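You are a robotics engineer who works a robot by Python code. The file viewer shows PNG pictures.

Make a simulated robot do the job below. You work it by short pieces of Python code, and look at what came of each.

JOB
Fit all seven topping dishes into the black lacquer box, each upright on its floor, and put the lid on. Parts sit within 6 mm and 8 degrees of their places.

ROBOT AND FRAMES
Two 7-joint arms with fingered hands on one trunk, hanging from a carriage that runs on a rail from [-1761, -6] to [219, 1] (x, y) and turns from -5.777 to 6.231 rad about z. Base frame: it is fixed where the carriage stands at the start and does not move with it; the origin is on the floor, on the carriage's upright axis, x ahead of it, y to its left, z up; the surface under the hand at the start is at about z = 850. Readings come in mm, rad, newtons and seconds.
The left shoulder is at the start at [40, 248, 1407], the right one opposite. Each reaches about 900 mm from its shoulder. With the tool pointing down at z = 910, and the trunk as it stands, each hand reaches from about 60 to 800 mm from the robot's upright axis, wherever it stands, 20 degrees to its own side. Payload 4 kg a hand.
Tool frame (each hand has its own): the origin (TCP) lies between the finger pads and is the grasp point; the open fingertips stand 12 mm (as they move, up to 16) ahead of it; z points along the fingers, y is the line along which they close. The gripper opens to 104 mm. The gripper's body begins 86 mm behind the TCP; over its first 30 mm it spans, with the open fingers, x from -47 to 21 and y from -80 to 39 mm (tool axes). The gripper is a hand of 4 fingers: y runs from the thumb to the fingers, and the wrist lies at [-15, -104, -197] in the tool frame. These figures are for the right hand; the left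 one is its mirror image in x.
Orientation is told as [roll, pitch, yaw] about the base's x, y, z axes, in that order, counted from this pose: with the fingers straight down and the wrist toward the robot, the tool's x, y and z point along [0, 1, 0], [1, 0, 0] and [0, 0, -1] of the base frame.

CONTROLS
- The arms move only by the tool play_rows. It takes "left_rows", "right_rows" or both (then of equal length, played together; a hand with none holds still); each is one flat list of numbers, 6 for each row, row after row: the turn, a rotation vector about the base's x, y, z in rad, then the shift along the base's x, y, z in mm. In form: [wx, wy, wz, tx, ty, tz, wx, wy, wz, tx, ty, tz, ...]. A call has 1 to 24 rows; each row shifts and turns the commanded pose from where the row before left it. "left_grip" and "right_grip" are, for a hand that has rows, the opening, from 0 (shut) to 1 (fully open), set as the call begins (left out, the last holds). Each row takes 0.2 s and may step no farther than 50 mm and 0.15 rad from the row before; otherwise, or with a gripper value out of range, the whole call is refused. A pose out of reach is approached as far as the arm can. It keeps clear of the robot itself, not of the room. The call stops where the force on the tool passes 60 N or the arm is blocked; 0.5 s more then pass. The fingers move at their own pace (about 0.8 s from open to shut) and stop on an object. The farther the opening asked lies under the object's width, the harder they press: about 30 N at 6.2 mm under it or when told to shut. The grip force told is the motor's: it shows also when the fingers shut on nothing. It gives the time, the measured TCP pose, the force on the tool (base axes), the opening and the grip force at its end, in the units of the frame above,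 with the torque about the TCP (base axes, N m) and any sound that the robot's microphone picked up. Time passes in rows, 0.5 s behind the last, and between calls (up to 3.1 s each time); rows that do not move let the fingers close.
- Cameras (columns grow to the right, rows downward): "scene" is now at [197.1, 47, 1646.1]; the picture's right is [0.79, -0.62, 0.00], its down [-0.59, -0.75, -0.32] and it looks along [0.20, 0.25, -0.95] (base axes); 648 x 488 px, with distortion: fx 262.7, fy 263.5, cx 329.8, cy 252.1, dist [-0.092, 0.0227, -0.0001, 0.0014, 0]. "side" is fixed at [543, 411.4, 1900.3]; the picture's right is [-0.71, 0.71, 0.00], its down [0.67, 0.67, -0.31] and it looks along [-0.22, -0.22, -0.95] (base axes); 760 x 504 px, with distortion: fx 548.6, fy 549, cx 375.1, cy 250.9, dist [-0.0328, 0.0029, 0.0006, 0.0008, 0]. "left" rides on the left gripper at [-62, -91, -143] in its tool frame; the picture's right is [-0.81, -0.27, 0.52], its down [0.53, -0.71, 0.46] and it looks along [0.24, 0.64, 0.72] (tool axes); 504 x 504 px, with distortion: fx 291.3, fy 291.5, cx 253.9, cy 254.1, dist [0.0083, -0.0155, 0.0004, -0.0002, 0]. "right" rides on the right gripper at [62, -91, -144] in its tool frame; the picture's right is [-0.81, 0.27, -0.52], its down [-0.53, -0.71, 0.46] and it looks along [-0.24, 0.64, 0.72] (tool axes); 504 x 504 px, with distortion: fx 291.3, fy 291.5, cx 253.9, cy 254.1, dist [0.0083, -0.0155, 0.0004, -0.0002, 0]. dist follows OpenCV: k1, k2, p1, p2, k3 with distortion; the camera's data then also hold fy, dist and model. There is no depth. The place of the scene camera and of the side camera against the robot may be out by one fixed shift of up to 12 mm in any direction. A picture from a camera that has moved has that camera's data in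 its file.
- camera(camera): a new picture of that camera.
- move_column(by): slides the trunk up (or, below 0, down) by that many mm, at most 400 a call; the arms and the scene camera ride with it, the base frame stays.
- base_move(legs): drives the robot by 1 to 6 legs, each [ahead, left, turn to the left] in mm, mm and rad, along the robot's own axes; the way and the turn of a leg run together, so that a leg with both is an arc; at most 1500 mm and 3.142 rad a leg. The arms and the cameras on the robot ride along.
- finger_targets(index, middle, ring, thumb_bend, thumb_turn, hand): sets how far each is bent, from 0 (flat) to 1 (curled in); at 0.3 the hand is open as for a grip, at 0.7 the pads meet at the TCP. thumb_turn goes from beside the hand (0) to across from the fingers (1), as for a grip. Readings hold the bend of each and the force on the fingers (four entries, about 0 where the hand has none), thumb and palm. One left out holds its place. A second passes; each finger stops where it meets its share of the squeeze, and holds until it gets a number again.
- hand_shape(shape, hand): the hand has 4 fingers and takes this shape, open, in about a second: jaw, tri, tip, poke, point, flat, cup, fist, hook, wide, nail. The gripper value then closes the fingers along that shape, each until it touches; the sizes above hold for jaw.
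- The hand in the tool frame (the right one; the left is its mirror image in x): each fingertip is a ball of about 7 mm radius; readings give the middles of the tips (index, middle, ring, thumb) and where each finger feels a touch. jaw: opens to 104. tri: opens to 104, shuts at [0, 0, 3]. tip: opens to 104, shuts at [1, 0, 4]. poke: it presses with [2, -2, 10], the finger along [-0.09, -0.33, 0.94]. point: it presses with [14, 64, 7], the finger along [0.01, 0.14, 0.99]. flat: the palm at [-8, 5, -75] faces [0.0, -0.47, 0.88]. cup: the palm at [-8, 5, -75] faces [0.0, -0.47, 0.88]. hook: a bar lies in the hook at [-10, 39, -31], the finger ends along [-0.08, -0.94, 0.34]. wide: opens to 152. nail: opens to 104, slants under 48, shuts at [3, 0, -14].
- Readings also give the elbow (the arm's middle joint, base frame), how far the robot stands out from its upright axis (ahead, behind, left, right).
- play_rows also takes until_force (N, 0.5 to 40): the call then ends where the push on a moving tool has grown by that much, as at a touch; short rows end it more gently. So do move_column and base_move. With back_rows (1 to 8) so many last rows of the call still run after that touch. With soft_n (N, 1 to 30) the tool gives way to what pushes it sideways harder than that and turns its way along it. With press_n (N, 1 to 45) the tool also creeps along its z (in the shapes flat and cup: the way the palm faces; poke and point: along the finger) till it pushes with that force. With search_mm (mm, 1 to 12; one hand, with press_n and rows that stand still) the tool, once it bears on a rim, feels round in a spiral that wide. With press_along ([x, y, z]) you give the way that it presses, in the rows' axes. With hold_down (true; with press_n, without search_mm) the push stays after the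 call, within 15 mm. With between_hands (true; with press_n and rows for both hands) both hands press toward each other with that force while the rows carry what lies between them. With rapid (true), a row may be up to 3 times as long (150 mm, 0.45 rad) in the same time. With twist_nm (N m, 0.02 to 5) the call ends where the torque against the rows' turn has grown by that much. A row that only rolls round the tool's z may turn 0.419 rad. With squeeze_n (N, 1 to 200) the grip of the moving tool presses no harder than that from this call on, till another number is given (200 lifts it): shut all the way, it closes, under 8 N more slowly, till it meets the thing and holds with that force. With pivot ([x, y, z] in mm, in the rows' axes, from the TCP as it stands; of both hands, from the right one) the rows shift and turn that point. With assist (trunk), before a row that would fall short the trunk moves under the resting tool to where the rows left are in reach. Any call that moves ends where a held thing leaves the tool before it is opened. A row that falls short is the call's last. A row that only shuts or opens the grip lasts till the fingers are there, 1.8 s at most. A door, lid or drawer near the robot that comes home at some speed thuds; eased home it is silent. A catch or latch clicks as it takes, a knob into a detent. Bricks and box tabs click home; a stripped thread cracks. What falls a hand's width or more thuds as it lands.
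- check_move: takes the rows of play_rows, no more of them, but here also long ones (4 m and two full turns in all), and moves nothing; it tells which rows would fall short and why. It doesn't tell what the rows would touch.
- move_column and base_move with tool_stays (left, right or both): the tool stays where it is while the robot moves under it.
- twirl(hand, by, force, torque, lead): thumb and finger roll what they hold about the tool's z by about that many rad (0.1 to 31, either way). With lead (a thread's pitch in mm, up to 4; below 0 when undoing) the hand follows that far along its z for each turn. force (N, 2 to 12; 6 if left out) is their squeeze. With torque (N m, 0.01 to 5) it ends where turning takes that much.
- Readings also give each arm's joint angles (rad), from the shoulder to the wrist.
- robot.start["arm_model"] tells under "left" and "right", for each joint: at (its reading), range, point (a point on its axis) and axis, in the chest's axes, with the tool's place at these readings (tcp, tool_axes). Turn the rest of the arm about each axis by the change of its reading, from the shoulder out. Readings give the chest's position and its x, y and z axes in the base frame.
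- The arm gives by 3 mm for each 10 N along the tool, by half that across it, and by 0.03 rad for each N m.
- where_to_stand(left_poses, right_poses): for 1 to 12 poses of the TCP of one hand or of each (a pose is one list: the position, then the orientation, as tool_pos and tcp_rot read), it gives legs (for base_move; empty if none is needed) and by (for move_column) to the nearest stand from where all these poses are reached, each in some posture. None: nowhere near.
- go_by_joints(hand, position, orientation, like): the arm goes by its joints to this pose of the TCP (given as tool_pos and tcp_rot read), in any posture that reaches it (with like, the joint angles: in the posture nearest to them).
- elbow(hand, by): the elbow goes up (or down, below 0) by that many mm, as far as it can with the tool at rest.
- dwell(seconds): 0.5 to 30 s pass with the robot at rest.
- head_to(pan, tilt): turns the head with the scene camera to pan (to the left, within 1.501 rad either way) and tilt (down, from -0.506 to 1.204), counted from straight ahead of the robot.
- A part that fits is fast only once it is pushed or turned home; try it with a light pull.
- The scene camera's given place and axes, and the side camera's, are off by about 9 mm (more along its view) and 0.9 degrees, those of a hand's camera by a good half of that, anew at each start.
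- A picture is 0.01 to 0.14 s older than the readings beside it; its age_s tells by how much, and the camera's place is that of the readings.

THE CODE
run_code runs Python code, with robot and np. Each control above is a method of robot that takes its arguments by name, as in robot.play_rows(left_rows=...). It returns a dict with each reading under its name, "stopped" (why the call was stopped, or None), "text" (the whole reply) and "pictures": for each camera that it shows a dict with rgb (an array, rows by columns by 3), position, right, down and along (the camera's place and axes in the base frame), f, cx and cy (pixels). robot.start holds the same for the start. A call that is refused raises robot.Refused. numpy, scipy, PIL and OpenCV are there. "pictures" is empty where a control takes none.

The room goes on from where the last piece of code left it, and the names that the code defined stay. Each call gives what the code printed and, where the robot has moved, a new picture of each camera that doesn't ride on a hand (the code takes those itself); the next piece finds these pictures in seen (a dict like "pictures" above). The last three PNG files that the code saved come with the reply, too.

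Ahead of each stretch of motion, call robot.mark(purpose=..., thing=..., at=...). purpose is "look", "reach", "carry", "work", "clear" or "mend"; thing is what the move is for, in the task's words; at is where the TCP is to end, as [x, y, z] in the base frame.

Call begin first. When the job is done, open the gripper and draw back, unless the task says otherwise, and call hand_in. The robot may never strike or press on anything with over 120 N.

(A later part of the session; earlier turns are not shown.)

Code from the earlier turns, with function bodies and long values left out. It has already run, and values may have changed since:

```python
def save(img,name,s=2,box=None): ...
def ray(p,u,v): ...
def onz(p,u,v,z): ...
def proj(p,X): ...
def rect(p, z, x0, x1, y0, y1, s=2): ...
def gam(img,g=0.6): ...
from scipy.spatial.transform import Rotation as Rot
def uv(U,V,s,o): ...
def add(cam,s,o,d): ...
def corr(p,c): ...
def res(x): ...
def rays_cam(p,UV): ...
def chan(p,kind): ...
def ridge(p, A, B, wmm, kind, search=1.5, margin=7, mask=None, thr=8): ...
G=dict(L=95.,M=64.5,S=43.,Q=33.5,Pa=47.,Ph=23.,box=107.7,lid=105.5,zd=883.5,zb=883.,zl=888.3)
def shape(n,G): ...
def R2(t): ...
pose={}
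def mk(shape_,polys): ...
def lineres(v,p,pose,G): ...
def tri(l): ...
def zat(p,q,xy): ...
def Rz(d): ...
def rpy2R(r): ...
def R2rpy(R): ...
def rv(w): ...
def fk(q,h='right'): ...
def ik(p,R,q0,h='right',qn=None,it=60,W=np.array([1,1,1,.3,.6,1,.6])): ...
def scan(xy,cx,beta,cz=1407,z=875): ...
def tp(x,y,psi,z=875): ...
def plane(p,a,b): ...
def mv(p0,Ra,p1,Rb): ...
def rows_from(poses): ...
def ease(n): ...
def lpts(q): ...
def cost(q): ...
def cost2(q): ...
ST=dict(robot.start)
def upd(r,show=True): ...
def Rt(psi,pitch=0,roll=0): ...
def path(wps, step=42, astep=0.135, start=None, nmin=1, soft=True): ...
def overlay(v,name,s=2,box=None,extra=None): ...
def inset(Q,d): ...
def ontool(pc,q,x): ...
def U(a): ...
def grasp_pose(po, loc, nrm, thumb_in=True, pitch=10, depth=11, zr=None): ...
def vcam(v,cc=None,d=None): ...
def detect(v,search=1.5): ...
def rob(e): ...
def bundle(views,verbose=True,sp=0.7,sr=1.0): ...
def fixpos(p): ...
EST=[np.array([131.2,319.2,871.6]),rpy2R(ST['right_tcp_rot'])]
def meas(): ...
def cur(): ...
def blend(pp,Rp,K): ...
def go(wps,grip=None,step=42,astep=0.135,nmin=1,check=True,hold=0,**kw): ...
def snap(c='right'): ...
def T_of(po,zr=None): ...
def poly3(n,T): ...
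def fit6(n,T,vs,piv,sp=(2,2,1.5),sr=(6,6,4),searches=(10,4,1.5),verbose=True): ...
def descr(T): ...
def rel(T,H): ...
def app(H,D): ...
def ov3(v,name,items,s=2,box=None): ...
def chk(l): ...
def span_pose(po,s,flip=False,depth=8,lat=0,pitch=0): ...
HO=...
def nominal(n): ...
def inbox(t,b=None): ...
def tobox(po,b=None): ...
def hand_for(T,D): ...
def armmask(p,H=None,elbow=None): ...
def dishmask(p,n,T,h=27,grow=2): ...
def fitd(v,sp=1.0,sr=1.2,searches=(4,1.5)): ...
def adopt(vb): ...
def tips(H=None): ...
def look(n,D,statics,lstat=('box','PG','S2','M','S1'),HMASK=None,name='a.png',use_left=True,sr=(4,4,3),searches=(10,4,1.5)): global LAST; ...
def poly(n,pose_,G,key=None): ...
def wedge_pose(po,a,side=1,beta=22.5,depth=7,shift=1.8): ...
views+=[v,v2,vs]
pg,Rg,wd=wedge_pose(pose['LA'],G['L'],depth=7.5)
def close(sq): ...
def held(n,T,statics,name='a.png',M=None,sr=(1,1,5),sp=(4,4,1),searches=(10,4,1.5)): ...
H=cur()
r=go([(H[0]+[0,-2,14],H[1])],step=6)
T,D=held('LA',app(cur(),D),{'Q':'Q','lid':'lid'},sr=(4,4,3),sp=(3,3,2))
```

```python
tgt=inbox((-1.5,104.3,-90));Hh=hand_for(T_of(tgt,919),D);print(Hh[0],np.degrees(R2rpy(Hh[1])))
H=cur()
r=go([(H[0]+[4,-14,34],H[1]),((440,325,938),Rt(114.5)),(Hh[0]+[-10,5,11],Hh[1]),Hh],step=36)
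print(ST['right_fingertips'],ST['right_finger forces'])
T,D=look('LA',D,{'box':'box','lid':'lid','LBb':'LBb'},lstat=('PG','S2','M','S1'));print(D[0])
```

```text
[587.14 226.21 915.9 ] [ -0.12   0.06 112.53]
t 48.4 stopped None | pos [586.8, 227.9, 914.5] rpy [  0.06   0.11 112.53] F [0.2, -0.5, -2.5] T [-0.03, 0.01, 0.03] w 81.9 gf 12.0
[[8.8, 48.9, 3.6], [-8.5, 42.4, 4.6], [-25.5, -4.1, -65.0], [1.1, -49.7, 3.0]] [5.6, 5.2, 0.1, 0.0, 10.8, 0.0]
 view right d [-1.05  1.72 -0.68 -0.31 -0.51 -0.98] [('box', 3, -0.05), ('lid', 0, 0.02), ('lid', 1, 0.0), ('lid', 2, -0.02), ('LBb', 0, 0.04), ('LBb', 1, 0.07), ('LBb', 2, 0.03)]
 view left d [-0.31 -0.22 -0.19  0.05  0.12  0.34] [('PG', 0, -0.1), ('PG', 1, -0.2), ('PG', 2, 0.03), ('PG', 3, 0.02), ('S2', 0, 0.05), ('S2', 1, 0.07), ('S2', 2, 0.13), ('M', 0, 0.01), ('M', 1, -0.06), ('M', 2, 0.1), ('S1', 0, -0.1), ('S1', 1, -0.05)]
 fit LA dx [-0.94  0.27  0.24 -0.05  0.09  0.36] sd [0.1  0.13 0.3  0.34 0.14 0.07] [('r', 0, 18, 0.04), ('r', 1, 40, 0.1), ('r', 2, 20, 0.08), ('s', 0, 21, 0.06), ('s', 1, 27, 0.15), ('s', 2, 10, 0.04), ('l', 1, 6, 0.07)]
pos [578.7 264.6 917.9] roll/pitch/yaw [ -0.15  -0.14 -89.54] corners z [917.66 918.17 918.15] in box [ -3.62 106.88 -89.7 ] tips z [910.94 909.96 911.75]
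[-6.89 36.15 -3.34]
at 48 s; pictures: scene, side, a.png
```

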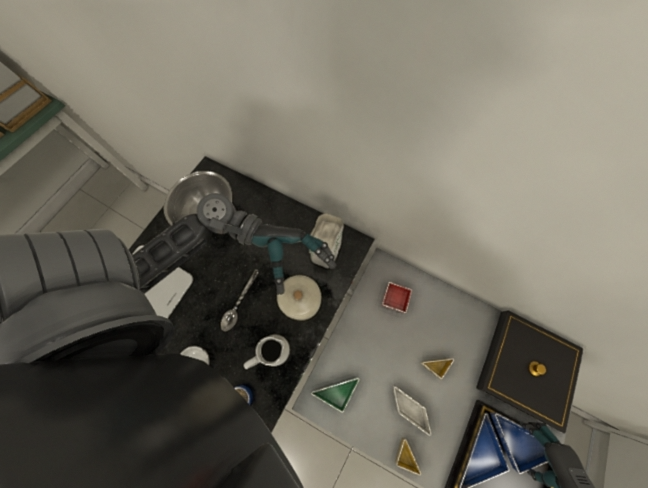

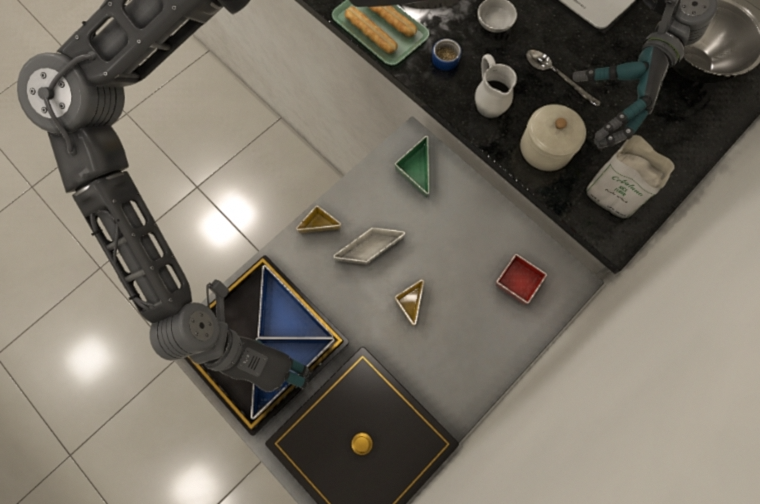

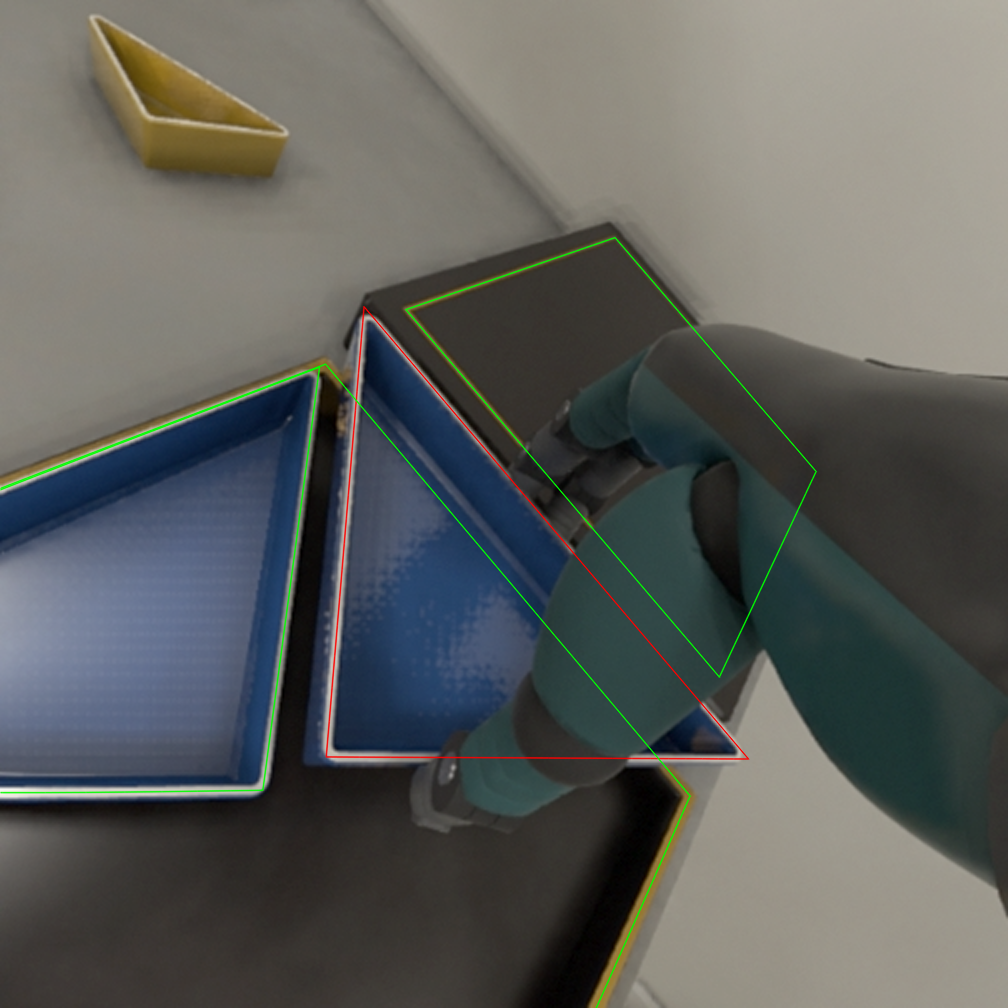

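```python
def lower(tgt,D,stops,zfirst=None,step=5,uf=3):
    # stops: {tip index (0 index,1 middle,2 thumb): height of what lies under it}; else the floor
    Hh=hand_for(T_of(tgt,900),D);tz=tips(Hh)[:,2]
    zt=max([G['zs']+0.3]+[900+(z+7+1.0-tz[i]) for i,z in stops.items()]);print('rim at release',round(zt,1))
    z0=app(cur(),D)[0][2]
    W=[hand_for(T_of(tgt,zfirst or z0-4),D),hand_for(T_of(tgt,zt),D)]
    r=go(W,step=step,astep=0.02,until_force=uf);print(ST['right_fingertips'],ST['right_finger forces']);return r
r=lower(tgt,D,{0:G['zb'],1:G['zb']})
T,D=look('LA',D,{'box':'box','lid':'lid','LBb':'LBb'},lstat=('PG','S2','M','S1'));print(D[0])
```

```text
rim at release 894.9
t 50.1 stopped None | pos [588.4, 224.1, 890.8] rpy [  0.06   0.11 112.53] F [-0.7, -0.2, -1.6] T [-0.01, -0.02, 0.02] w 81.9 gf 12.5
[[8.8, 48.9, 3.6], [-8.5, 42.4, 4.6], [-25.5, -4.1, -65.0], [1.1, -49.7, 3.0]] [5.5, 5.3, 0.0, 0.0, 10.8, 0.0]
 view right d [-0.47  0.35 -0.28 -0.85  0.07 -0.67] [('lid', 0, 0.04), ('lid', 1, 0.05), ('lid', 2, 0.02), ('LBb', 0, -0.02), ('LBb', 1, -0.03)]
 view left d [-0.32 -0.07 -0.18  0.18  0.16  0.43] [('PG', 0, -0.11), ('PG', 1, -0.22), ('PG', 2, 0.01), ('PG', 3, 0.05), ('S2', 0, 0.06), ('S2', 1, 0.1), ('S2', 2, 0.15), ('M', 0, 0.0), ('M', 1, -0.01), ('M', 2, 0.1), ('S1', 0, -0.09), ('S1', 1, -0.06)]
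 fit LA dx [ 0.67 -0.82  0.49 -0.01  0.02  0.08] sd [0.1  0.13 0.3  0.34 0.14 0.07] [('r', 0, 18, 0.03), ('r', 1, 40, 0.08), ('r', 2, 20, 0.07), ('s', 0, 21, 0.05), ('s', 1, 25, 0.05), ('s', 2, 9, 0.06), ('l', 1, 7, 0.1)]
pos [581.  260.6 894.6] roll/pitch/yaw [ -0.17  -0.15 -89.59] corners z [894.34 894.92 894.9 ] in box [ -1.26 102.94 -89.75] tips z [887.16 886.19 887.99]
[-7.15 35.15 -3.83]
at 50 s; pictures: scene, side, a.png
```

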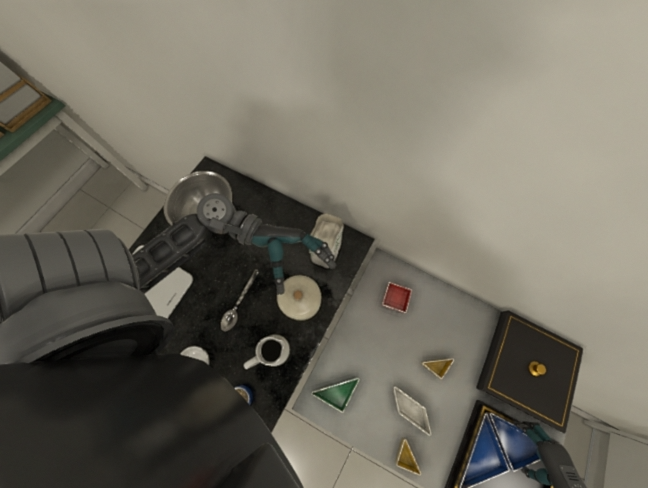

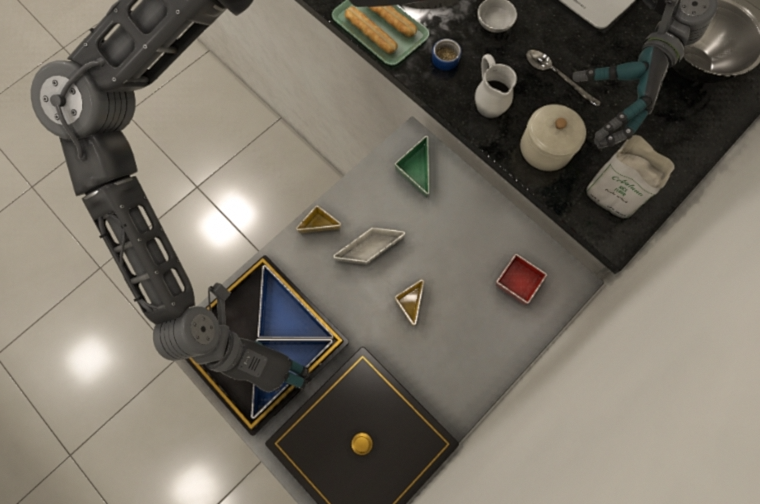

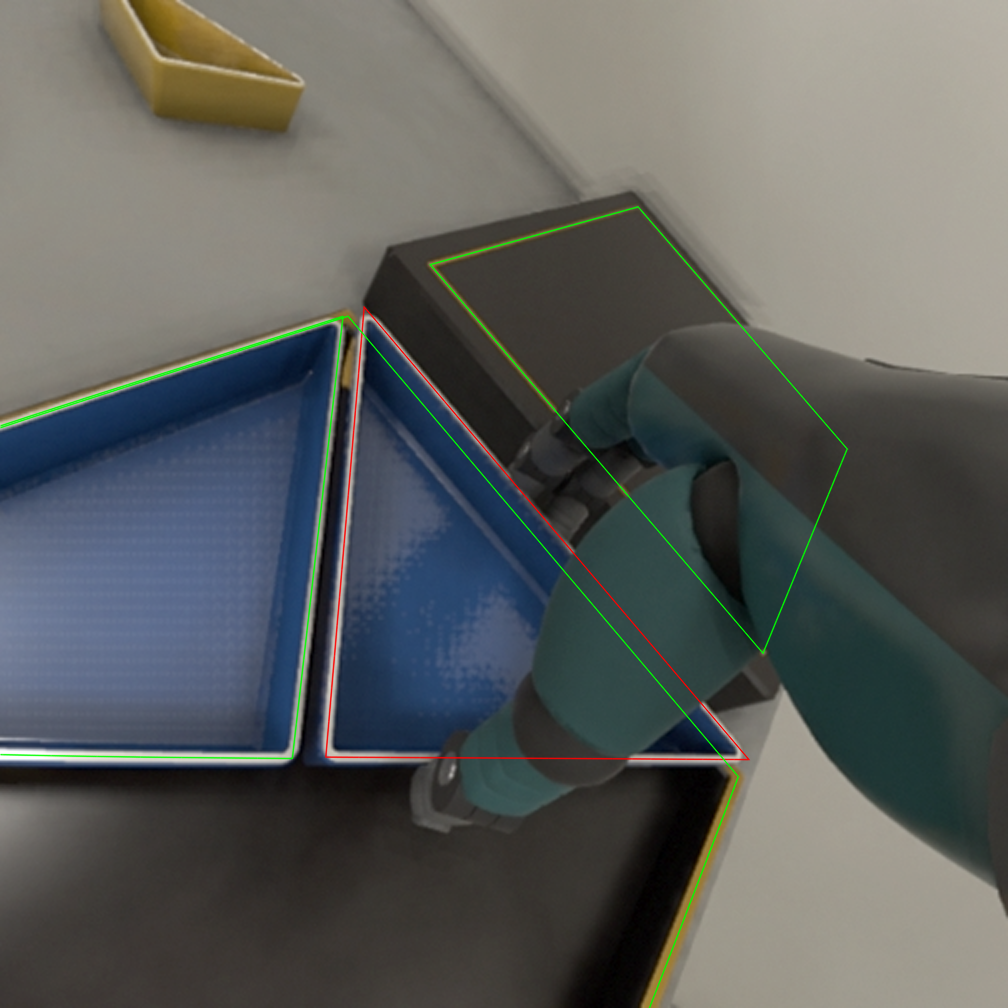

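```python
H=cur()
r=go([(H[0]+[0,1.5,0],Rz(-0.2)@H[1])])
def release(g,thing):
    robot.mark(purpose='clear',thing=thing,at=(cur()[0]+[0,0,25]).round(0).tolist())
    r=upd(robot.play_rows(right_rows=[0.]*18,right_grip=g));print(ST['right_fingertips'],ST['right_finger forces'],[l for l in r['text'].split('\n') if 'sound' in l or 'hear' in l]);return r
release(0.97,'second large blue topping dish')
T,D2=held('LA',T_of(tgt,G['zs']),{'box':'box','lid':'lid','LBb':'LBb'},sr=(1,1,2),sp=(2,2,2),searches=(5,1.5))
def pose_of(T): return np.array([T[0][0],T[0][1],Rot.from_matrix(T[1]).as_euler('xyz',degrees=True)[2]])
pose['LAb']=pose_of(T);print(tobox(pose['LAb']))
```

```text
t 50.8 stopped None | pos [589.7, 226.3, 893.0] rpy [ -0.06   0.06 111.84] F [-0.6, -0.4, -0.7] T [0.01, 0.03, -0.01] w 81.9 gf 11.7
t 56.4 stopped None | pos [589.3, 225.7, 891.7] rpy [ -0.06   0.06 111.84] F [0.1, -0.1, -0.8] T [-0.02, 0.0, 0.01] w 94.7 gf 0.0
[[9.8, 58.5, 2.6], [-8.1, 56.6, 4.0], [-25.2, -6.9, -55.3], [0.2, -57.9, 2.0]] [0.0, 0.1, 0.0, 0.1, 0.0, 0.0] []
 view right d [-0.72  0.21 -0.07  0.21  0.09 -0.07] [('lid', 0, -0.05), ('lid', 1, 0.0), ('lid', 2, -0.05), ('LBb', 0, 0.01), ('LBb', 1, -0.02)]
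 fit LA dx [-1.38 -1.21  0.21 -0.16  0.01  0.49] sd [0.09 0.1  0.33 0.37 0.17 0.07] [('r', 0, 24, 0.03), ('r', 1, 40, 0.07), ('r', 2, 18, 0.08), ('s', 0, 20, 0.1), ('s', 1, 26, 0.05), ('s', 2, 8, 0.0)]
pos [579.1 260.7 887.2] roll/pitch/yaw [ -0.01  -0.16 -89.34] corners z [887.15 887.17 887.45] D [-4.55 34.63  4.48] tips z [889.   887.61 889.76]
[ -3.19 103.02 -89.51]
at 58 s; pictures: scene, side, a.png
```

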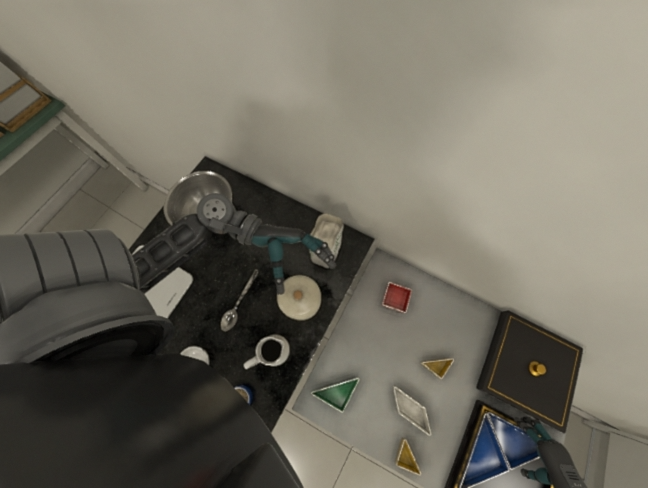

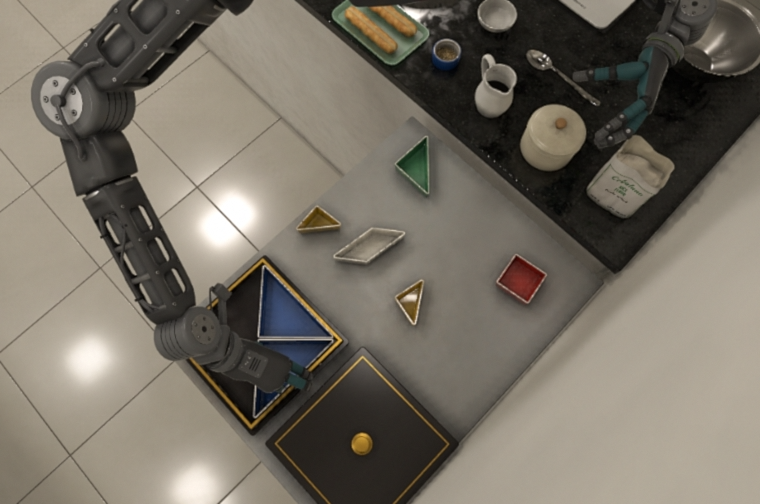

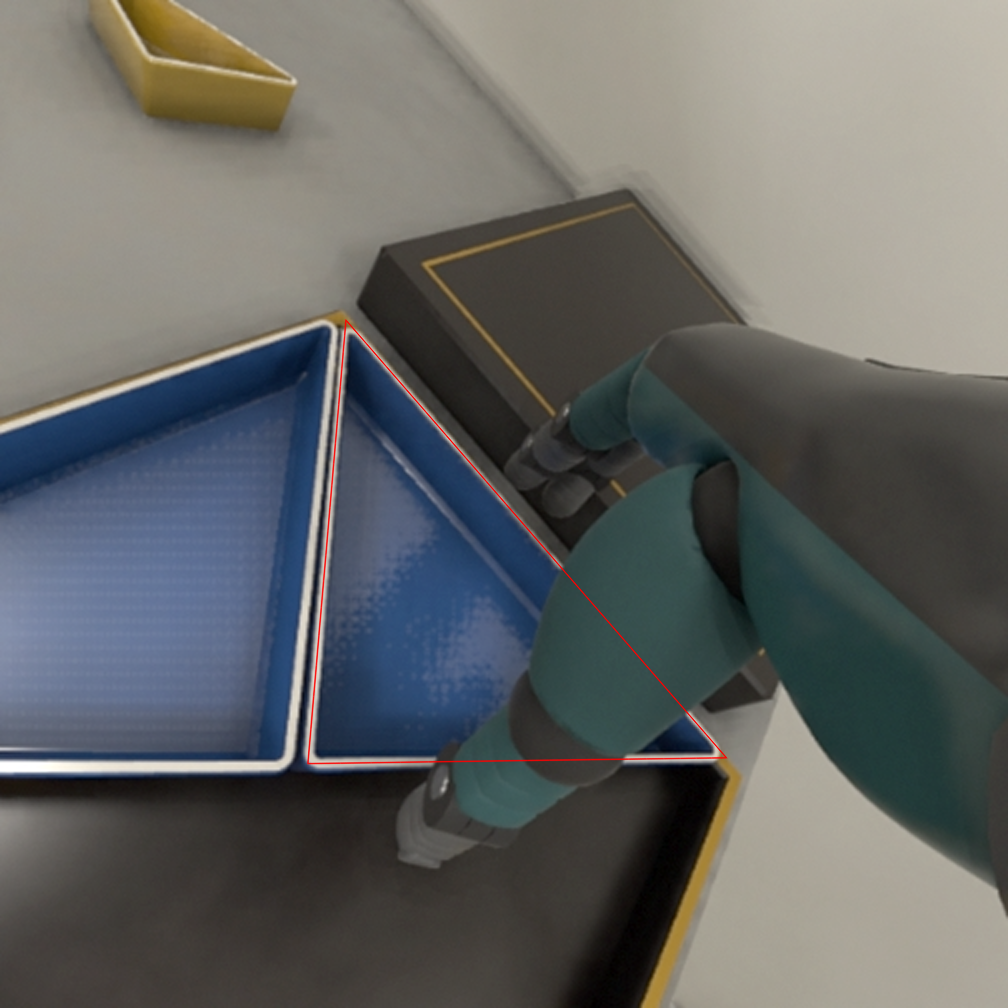

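```python
pg,Rg,wd=wedge_pose(pose['M'],G['M'],side=-1);print(pg,wd,np.degrees(R2rpy(Rg)))
H=cur()
robot.mark(purpose='reach',thing='green topping dish',at=pg.round(0).tolist())
r=go([(H[0]+[-1,0,24],H[1]),(H[0]+[-60,-12,40],H[1]),(pg+[40,10,46],Rg),(pg+[0,0,24],Rg)],step=44)
print(ST['right_fingertips'],ST['right_joint angles'],ST['right_elbow'],ST['chest position'])
def survey(ro,so,M=None,name='a.png',verbose=False):
    vs=dict(cam='side',p=snap('side'),objs={k:k for k in so});vs['mask']=armmask(vcam(vs))
    v=dict(cam='right',p=snap(),mask=HO if M is None else M,objs={k:k for k in ro})
    fitd(v);detect(vs,2);views.extend([v,vs]);bundle(views,verbose);detect(vs,1.2);detect(v,1.5);bundle(views,False);adopt(v)
    print({k:tobox(pose[k]).round(2).tolist() for k in pose if k.endswith('b')},'box',pose['box'],'zs',round(G['zs'],1),'zd',round(G['zd'],1))
    ov3(v,name,[(poly(k,pose[k],G),(255,0,0)) for k in ro]);return v,vs
v,vs=survey(['M','Q'],['box','lid','LAb','LBb','S1','Q']);print(pose['M'],cur()[0])
```

```text
[111.34 109.97 874.26] 71.92361733570829 [  0.    0.  112.4]
t 62.4 stopped None | pos [113.0, 107.8, 896.3] rpy [  0.    -0.34 112.41] F [0.9, -0.5, 0.0] T [0.01, -0.04, -0.03] w 94.7 gf 0.1
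[[9.8, 58.5, 2.6], [-8.1, 56.6, 4.0], [-25.2, -6.9, -55.3], [0.2, -57.9, 2.0]] [-0.607, 0.705, -0.82, 2.299, -0.25, -0.773, 0.323] [365.4, -264.2, 1181.8] [-0.6, -0.6, 1408.6]
 view right d [ 0.37 -1.35 -0.76 -0.39 -0.16  0.11] [('M', 0, -0.0), ('M', 1, -0.0)]
{'LBb': [-104.57, 0.02, 0.05], 'LAb': [-3.17, 103.01, -89.43]} box [582.88 157.45   0.1 ] zs 886.9 zd 877.3
[ 96.49 130.45 -45.22] [112.25 107.86 896.79]
at 64 s; pictures: scene, side, a.png
```

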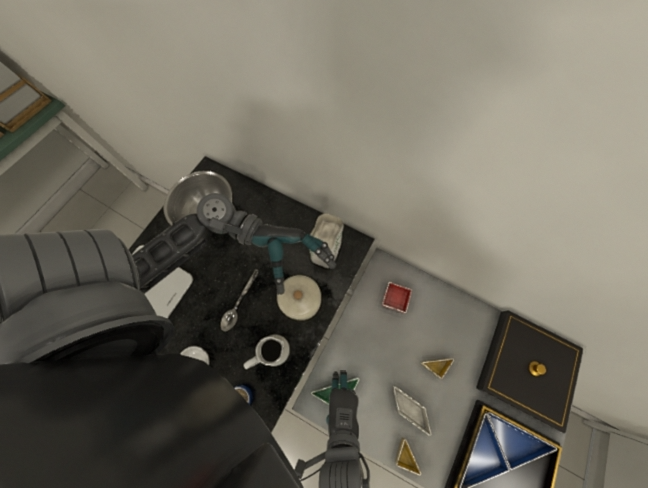

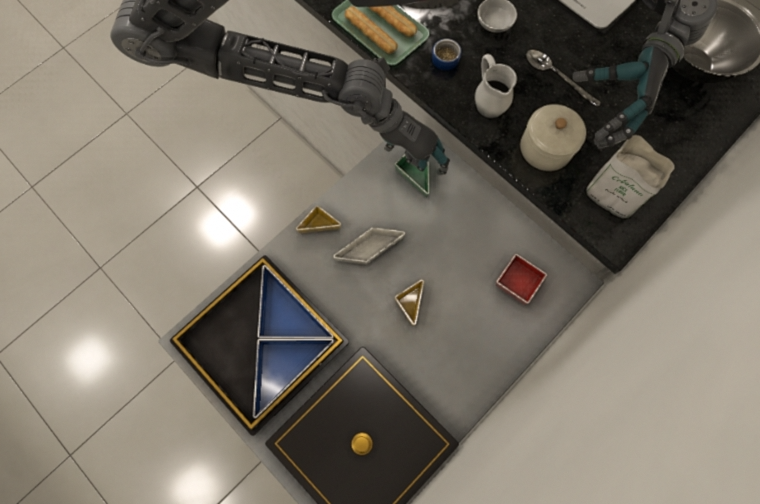

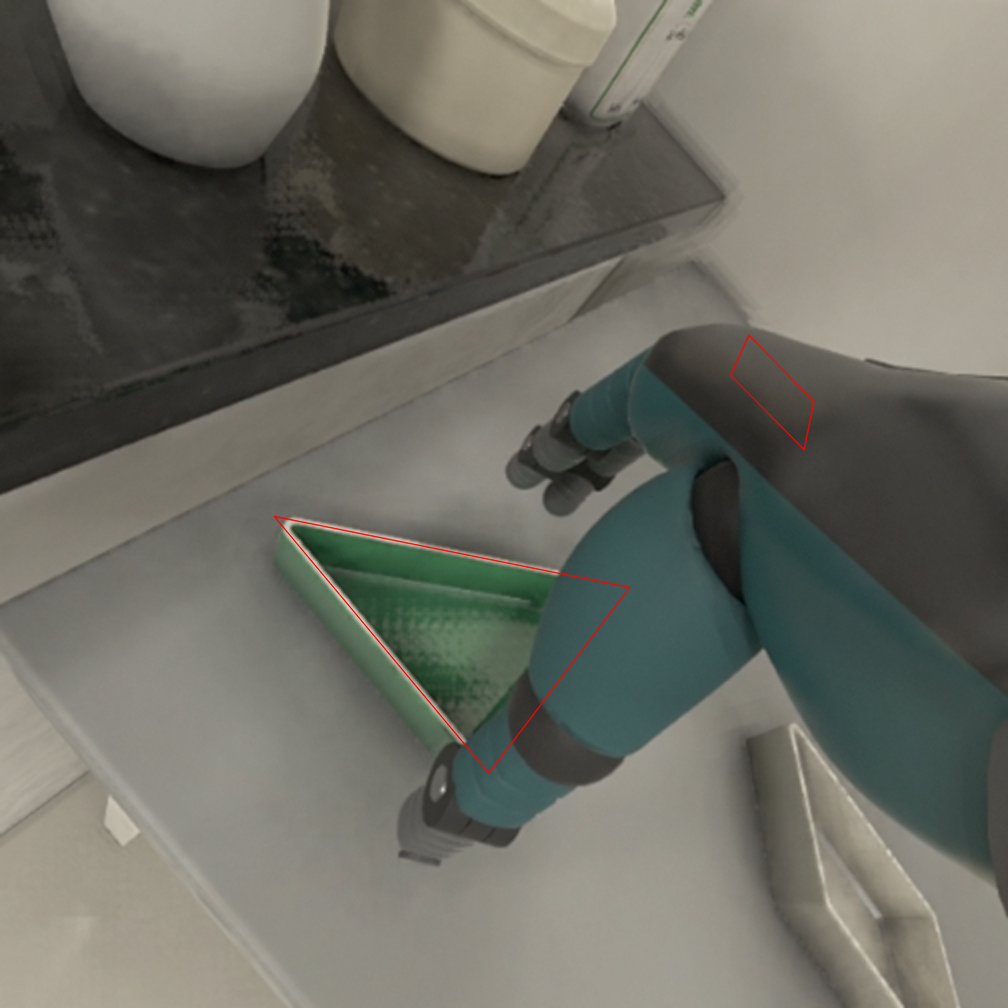

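```python
pg,Rg,wd=wedge_pose(pose['M'],G['M'],side=-1,depth=7)
r=go([(pg,Rg)],step=8,until_force=4,grip=0.8)
print(ST['right_fingertips'],ST['right_finger forces'])
def close(sq,n=6):
    r=upd(robot.play_rows(right_rows=[0.]*6*n,right_grip=0.0,squeeze_n=sq));print(ST['right_fingertips'],ST['right_finger forces']);return r
if not r['stopped']:
    close(11)
    T,D=held('M',T_of(pose['M']),{'PG':'PG'})
```

```text
t 67.5 stopped None | pos [111.8, 110.3, 875.2] rpy [  0.    -0.34 112.41] F [0.0, 0.0, 0.5] T [-0.02, 0.0, -0.03] w 84.4 gf 0.0
[[9.4, 47.9, 3.4], [-8.3, 48.9, 3.8], [-25.2, -6.9, -55.3], [0.2, -49.4, 2.4]] [0.0, 0.1, 0.1, 0.0, 0.0, 0.0]
t 70.0 stopped None | pos [112.2, 110.8, 874.3] rpy [  0.    -0.34 112.41] F [0.5, 0.5, 0.5] T [0.03, 0.02, 0.0] w 55.8 gf 10.4
[[8.7, 28.4, 4.8], [-9.0, 35.2, 3.7], [-24.6, -5.6, -63.2], [-0.2, -40.4, 2.7]] [4.9, 4.7, 0.0, 0.1, 9.7, 0.0]
 view right d [ 0.07  0.38  0.09 -0.01  0.04  0.05] [('PG', 0, 0.05), ('PG', 2, 0.01), ('PG', 3, 0.01)]
 fit M dx [ 1.55 -1.17  0.16  0.3   0.23  0.01] sd [0.28 0.42 0.67 0.64 0.74 0.41] [('r', 0, 24, 0.06), ('r', 1, 30, 0.06), ('s', 0, 6, 0.03), ('s', 2, 18, 0.1)]
pos [ 98.  129.3 877.6] roll/pitch/yaw [  0.05   0.37 -45.21] corners z [877.71 877.59 877.2 ] D [ 5.44 22.33 -2.93] tips z [869.94 871.07 871.79]
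at 70 s; pictures: scene, side, a.png
```

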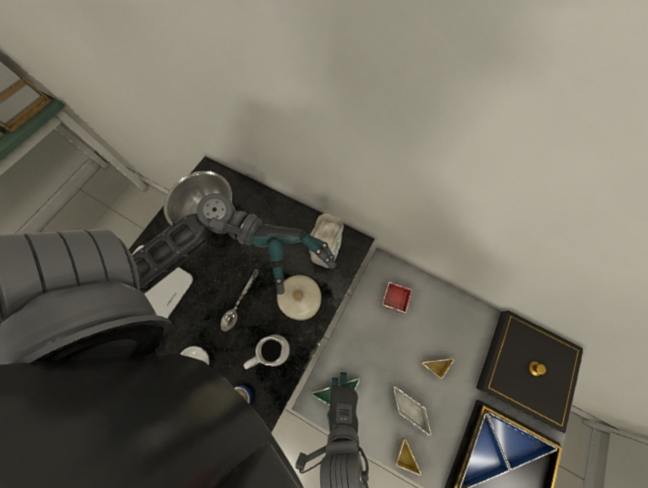

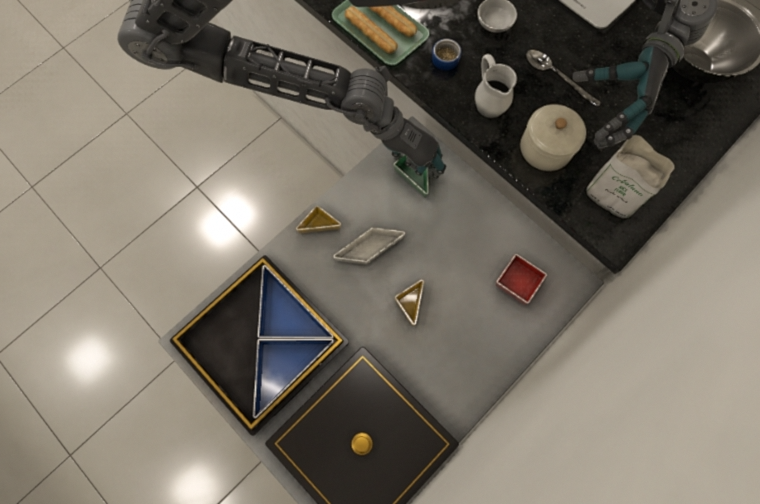

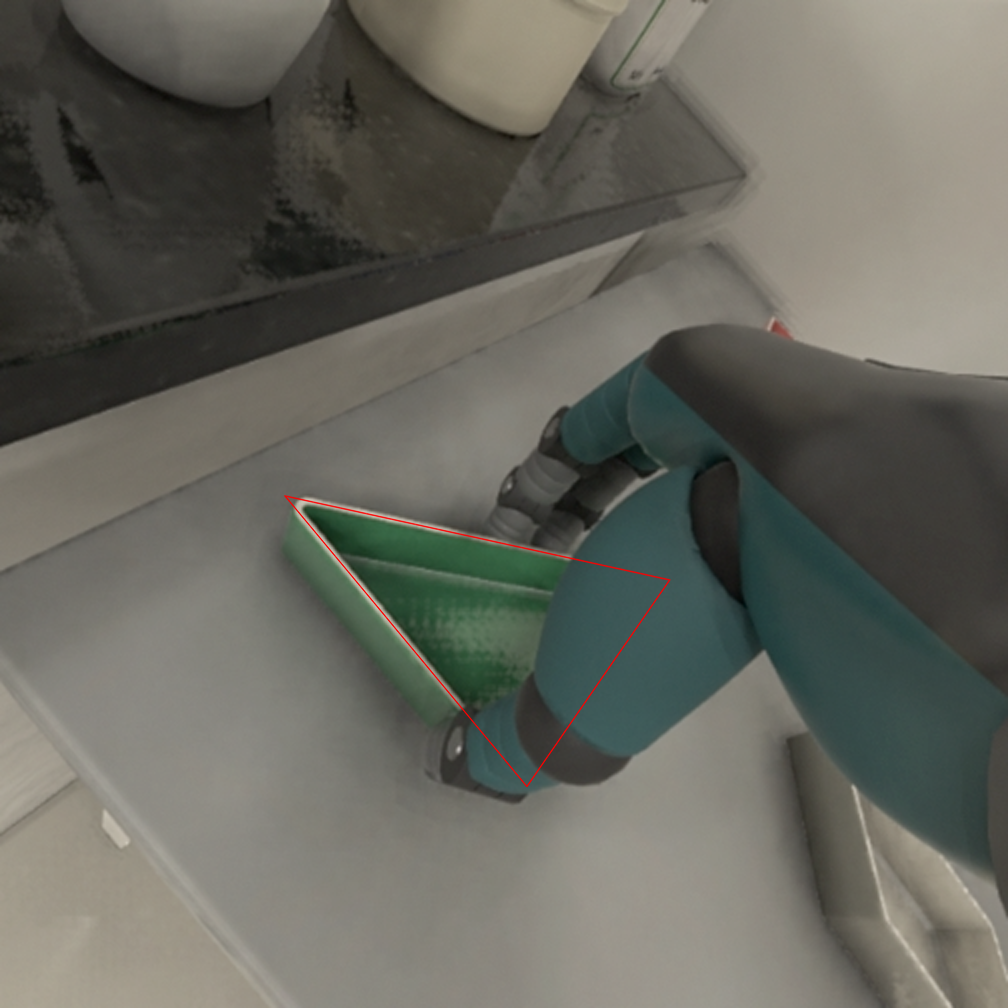

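```python
tgt=inbox((55.3,-55.5,-45));Hh=hand_for(T_of(tgt,914),D);print(Hh[0],np.degrees(R2rpy(Hh[1])))
H=cur()
robot.mark(purpose='carry',thing='green topping dish',at=[round(Hh[0][0]),round(Hh[0][1]),890])
r=go([(H[0]+[0,0,12],H[1]),(H[0]+[30,0,46],H[1]),((400,95,934),Hh[1]),(Hh[0]+[-22,0,16],Hh[1]),Hh],step=38)
print(ST['right_fingertips'],ST['right_finger forces'],ST['right_joint angles'])
T,D=look('M',D,{'box':'box','lid':'lid','LBb':'LBb','LAb':'LAb'},lstat=('PG','S2','S1','LAb','LBb'),sr=(2,2,2));print(D[0])
save(LAST[1]['p']['rgb'],'b.png',5,(120,230,360,450))
```

```text
[651.9   83.52 911.14] [ -0.09   0.16 112.67]
t 74.9 stopped None | pos [653.0, 86.9, 911.8] rpy [ -0.23   0.34 112.47] F [0.5, -0.1, 0.0] T [-0.05, -0.01, 0.01] w 55.1 gf 11.2
[[9.4, 26.7, 4.6], [-9.0, 35.2, 3.7], [-24.4, -5.1, -65.7], [0.0, -39.1, 3.0]] [4.8, 4.5, 0.0, 0.0, 9.1, 0.0] [0.73, 1.55, -1.621, 1.422, -0.323, 0.604, 1.23]
 view right d [-0.91  1.48  0.37  0.    0.21  0.42] [('box', 2, 0.08), ('lid', 1, 0.01), ('lid', 2, -0.02), ('LBb', 0, -0.03), ('LBb', 1, -0.01), ('LBb', 2, -0.13), ('LAb', 0, -0.02), ('LAb', 1, -0.2), ('LAb', 2, -0.04)]
 view left d [-0.25 -0.09 -0.29  0.16 -0.15  0.11] [('PG', 0, -0.11), ('PG', 1, -0.16), ('PG', 2, 0.01), ('PG', 3, 0.04), ('S2', 0, 0.06), ('S2', 1, 0.07), ('S2', 2, 0.17), ('S1', 0, -0.1), ('S1', 1, -0.06), ('LAb', 0, -0.13), ('LAb', 1, 0.32), ('LAb', 2, -0.15), ('LBb', 0, -0.1), ('LBb', 1, -0.05), ('LBb', 2, 0.46)]
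 fit M dx [ 1.09 -0.4   0.15 -0.8  -0.27  0.17] sd [0.2  0.23 0.32 0.54 0.6  0.21] [('r', 0, 23, 0.05), ('r', 1, 30, 0.04), ('s', 0, 17, 0.11), ('s', 1, 7, 0.06), ('s', 2, 7, 0.05), ('l', 0, 6, 0.1)]
pos [638.8 104.5 914.4] roll/pitch/yaw [ -0.35  -0.88 -44.82] corners z [913.98 914.82 915.46] in box [ 55.8  -53.03 -44.92] tips z [907.02 907.93 908.95]
[ 4.65 21.57 -2.74]
at 75 s; pictures: scene, side, a.png, b.png
```

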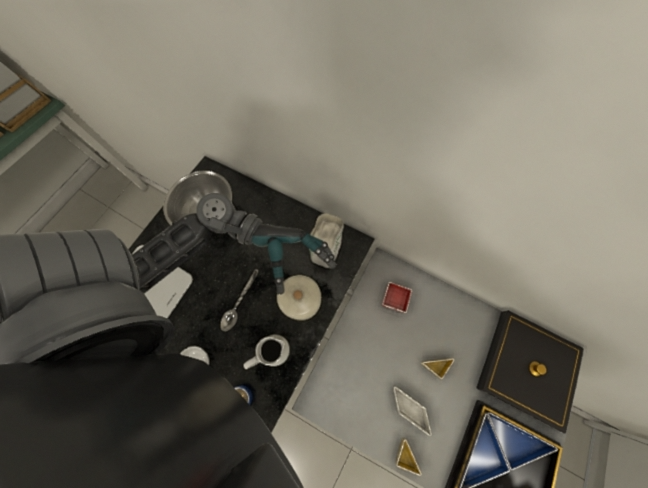

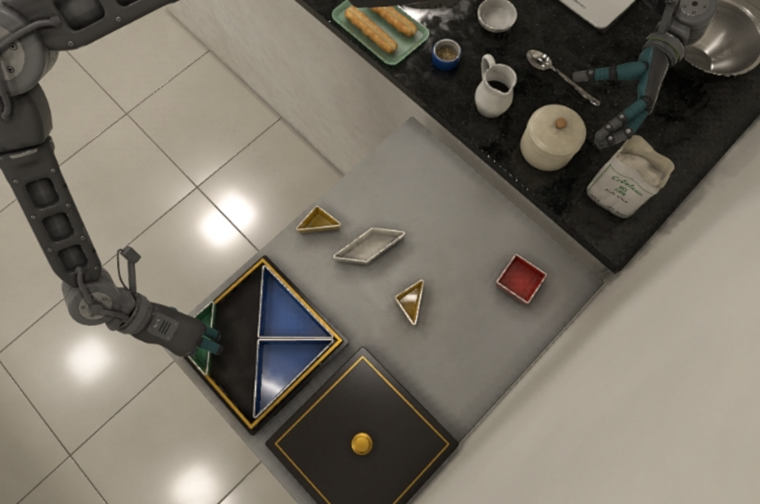

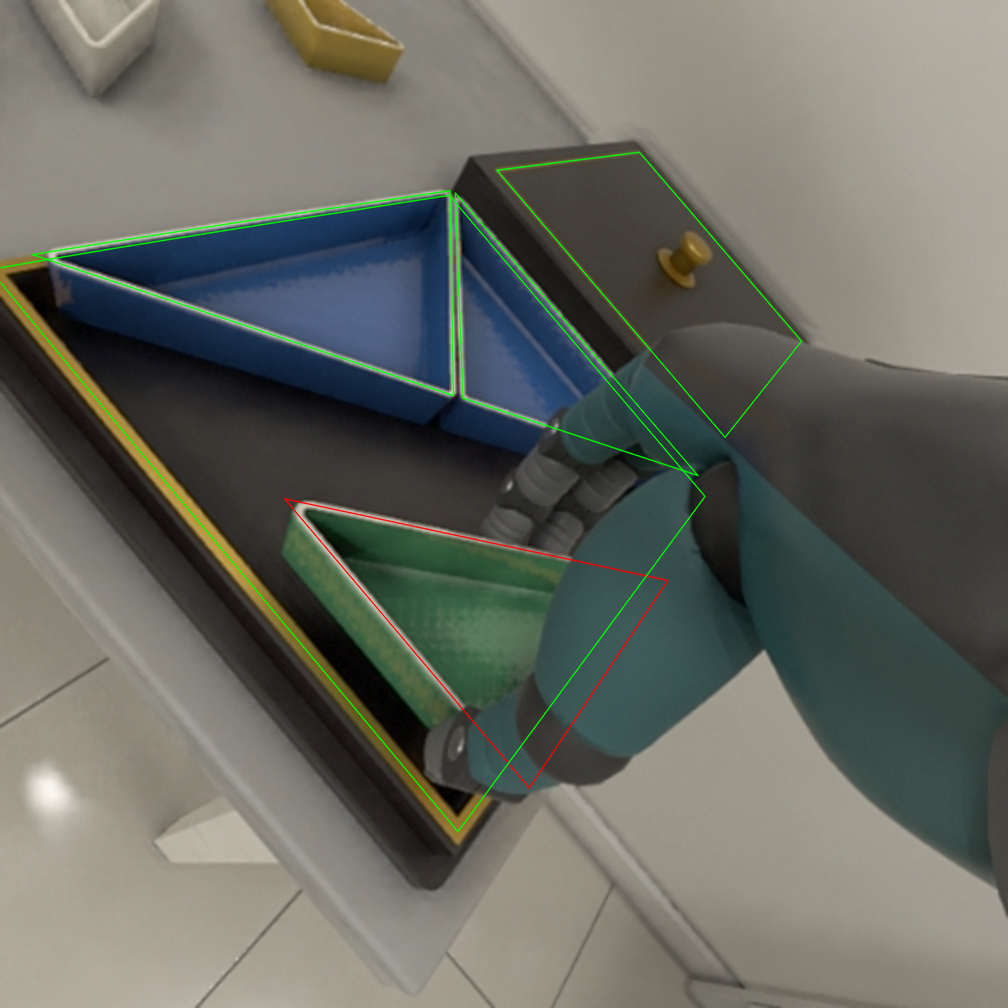

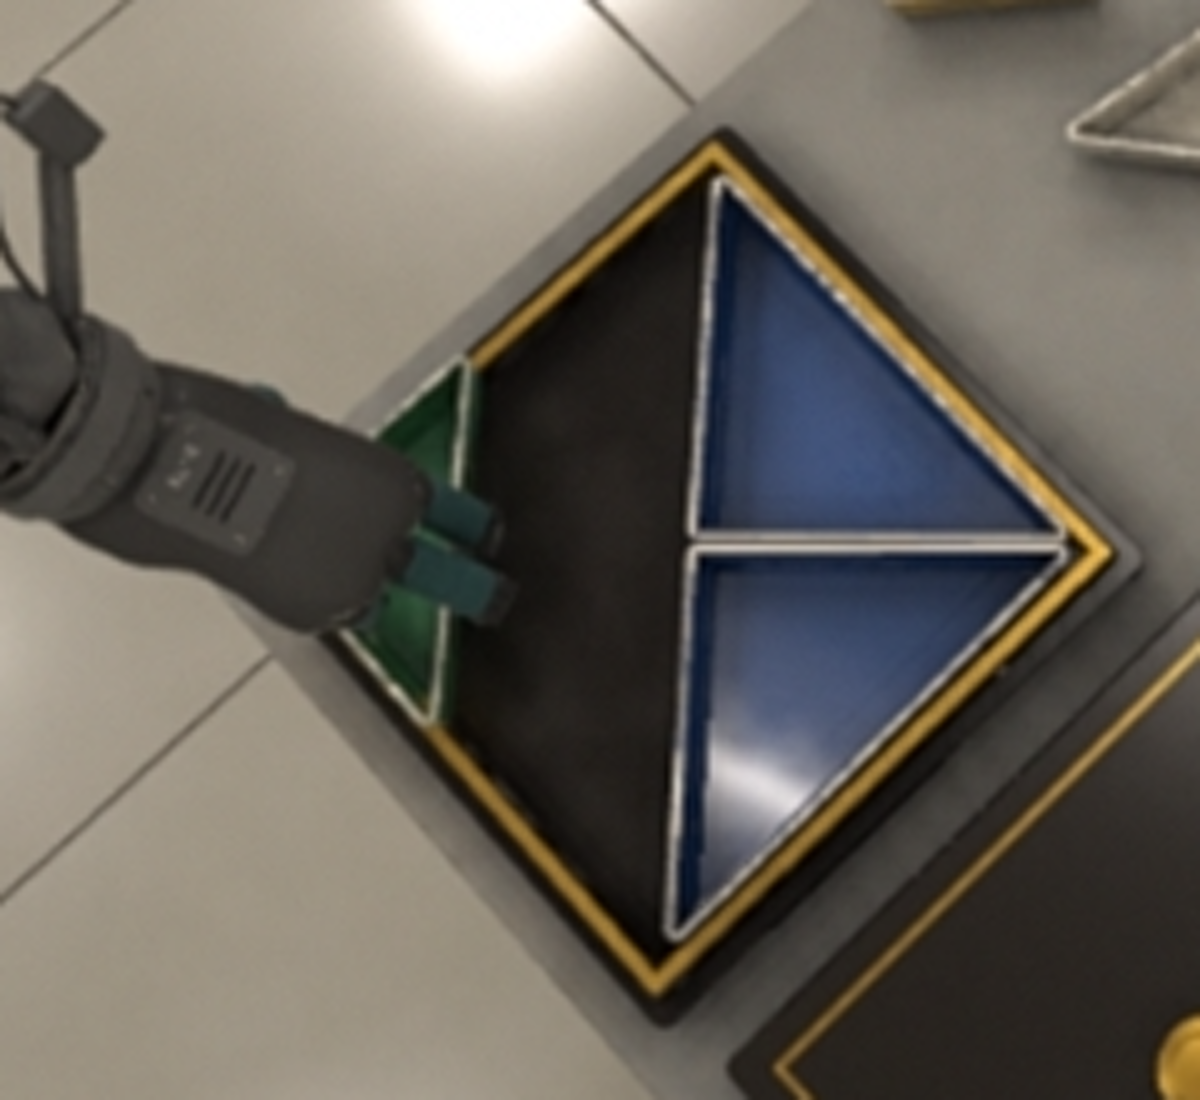

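```python
PRED=[Hh[0].copy(),Hh[1].copy()]
def go(wps,grip=None,step=42,astep=0.135,nmin=1,check=True,hold=0,K=0.55,**kw):
    st=(PRED[0]+K*(EST[0]-PRED[0]),rv(0.6*Rot.from_matrix(EST[1]@PRED[1].T).as_rotvec())@PRED[1])
    pts=path(wps,step,astep,start=st,nmin=nmin);rows=rows_from(pts)+[0.]*6*hold
    assert len(rows)<=144,len(rows)//6
    if check:
        t=robot.check_move(right_rows=rows)['text']
        if 'every row is in reach' not in t: raise RuntimeError(t)
    if grip is not None: kw['right_grip']=grip
    r=upd(robot.play_rows(right_rows=rows,**kw))
    dev=meas()[0]-pts[-1][0];PRED[:]=[pts[-1][0].copy(),pts[-1][1].copy()]
    if r['stopped'] or np.linalg.norm(dev)>5: blend(*pts[-1],1);PRED[:]=list(cur());print('  off target by',dev)
    else: blend(*pts[-1],0.55)
    return r
tgt=inbox((55.3,-55.6,-45))
r=lower(tgt,D,{2:G['zb']})
T,D=look('M',D,{'box':'box','lid':'lid','LBb':'LBb','LAb':'LAb'},lstat=('PG','S2','S1'),sr=(2,2,2));print(D[0])
```

```text
rim at release 893.3
t 76.6 stopped None | pos [653.0, 82.1, 890.3] rpy [ -0.17  -0.46 112.36] F [1.0, 0.7, -1.1] T [0.03, -0.05, -0.01] w 55.1 gf 10.8
[[9.4, 26.7, 4.6], [-9.0, 35.2, 3.7], [-24.4, -5.1, -65.7], [0.0, -39.1, 3.0]] [4.8, 4.2, 0.0, 0.1, 8.9, 0.1]
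 view right d [-0.51 -0.17  0.79 -0.36  0.84 -0.59] [('box', 2, 0.01), ('lid', 1, 0.0), ('lid', 2, 0.01), ('LBb', 0, -0.06), ('LBb', 1, 0.01), ('LBb', 2, -0.18), ('LAb', 0, 0.01), ('LAb', 1, -0.16), ('LAb', 2, -0.1)]
 view left d [ 0.1  -0.12 -0.32  0.    0.27  0.14] [('PG', 0, -0.05), ('PG', 1, -0.15), ('PG', 2, -0.0), ('PG', 3, 0.04), ('S2', 0, 0.06), ('S2', 1, 0.09), ('S2', 2, 0.15), ('S1', 0, -0.11), ('S1', 1, -0.04)]
 fit M dx [-0.34  0.12 -0.84 -0.13  0.02  0.29] sd [0.2  0.24 0.32 0.55 0.6  0.21] [('r', 0, 23, 0.06), ('r', 1, 30, 0.04), ('s', 0, 17, 0.05), ('s', 1, 6, 0.05), ('s', 2, 6, 0.11), ('l', 0, 6, 0.1)]
pos [638.5 100.9 893.1] roll/pitch/yaw [ -0.2   -0.19 -44.73] corners z [892.84 893.32 893.31] in box [ 55.53 -56.69 -44.83] tips z [886.66 887.67 887.65]
[ 5.03 21.79 -1.86]
at 77 s; pictures: scene, side, a.png
```

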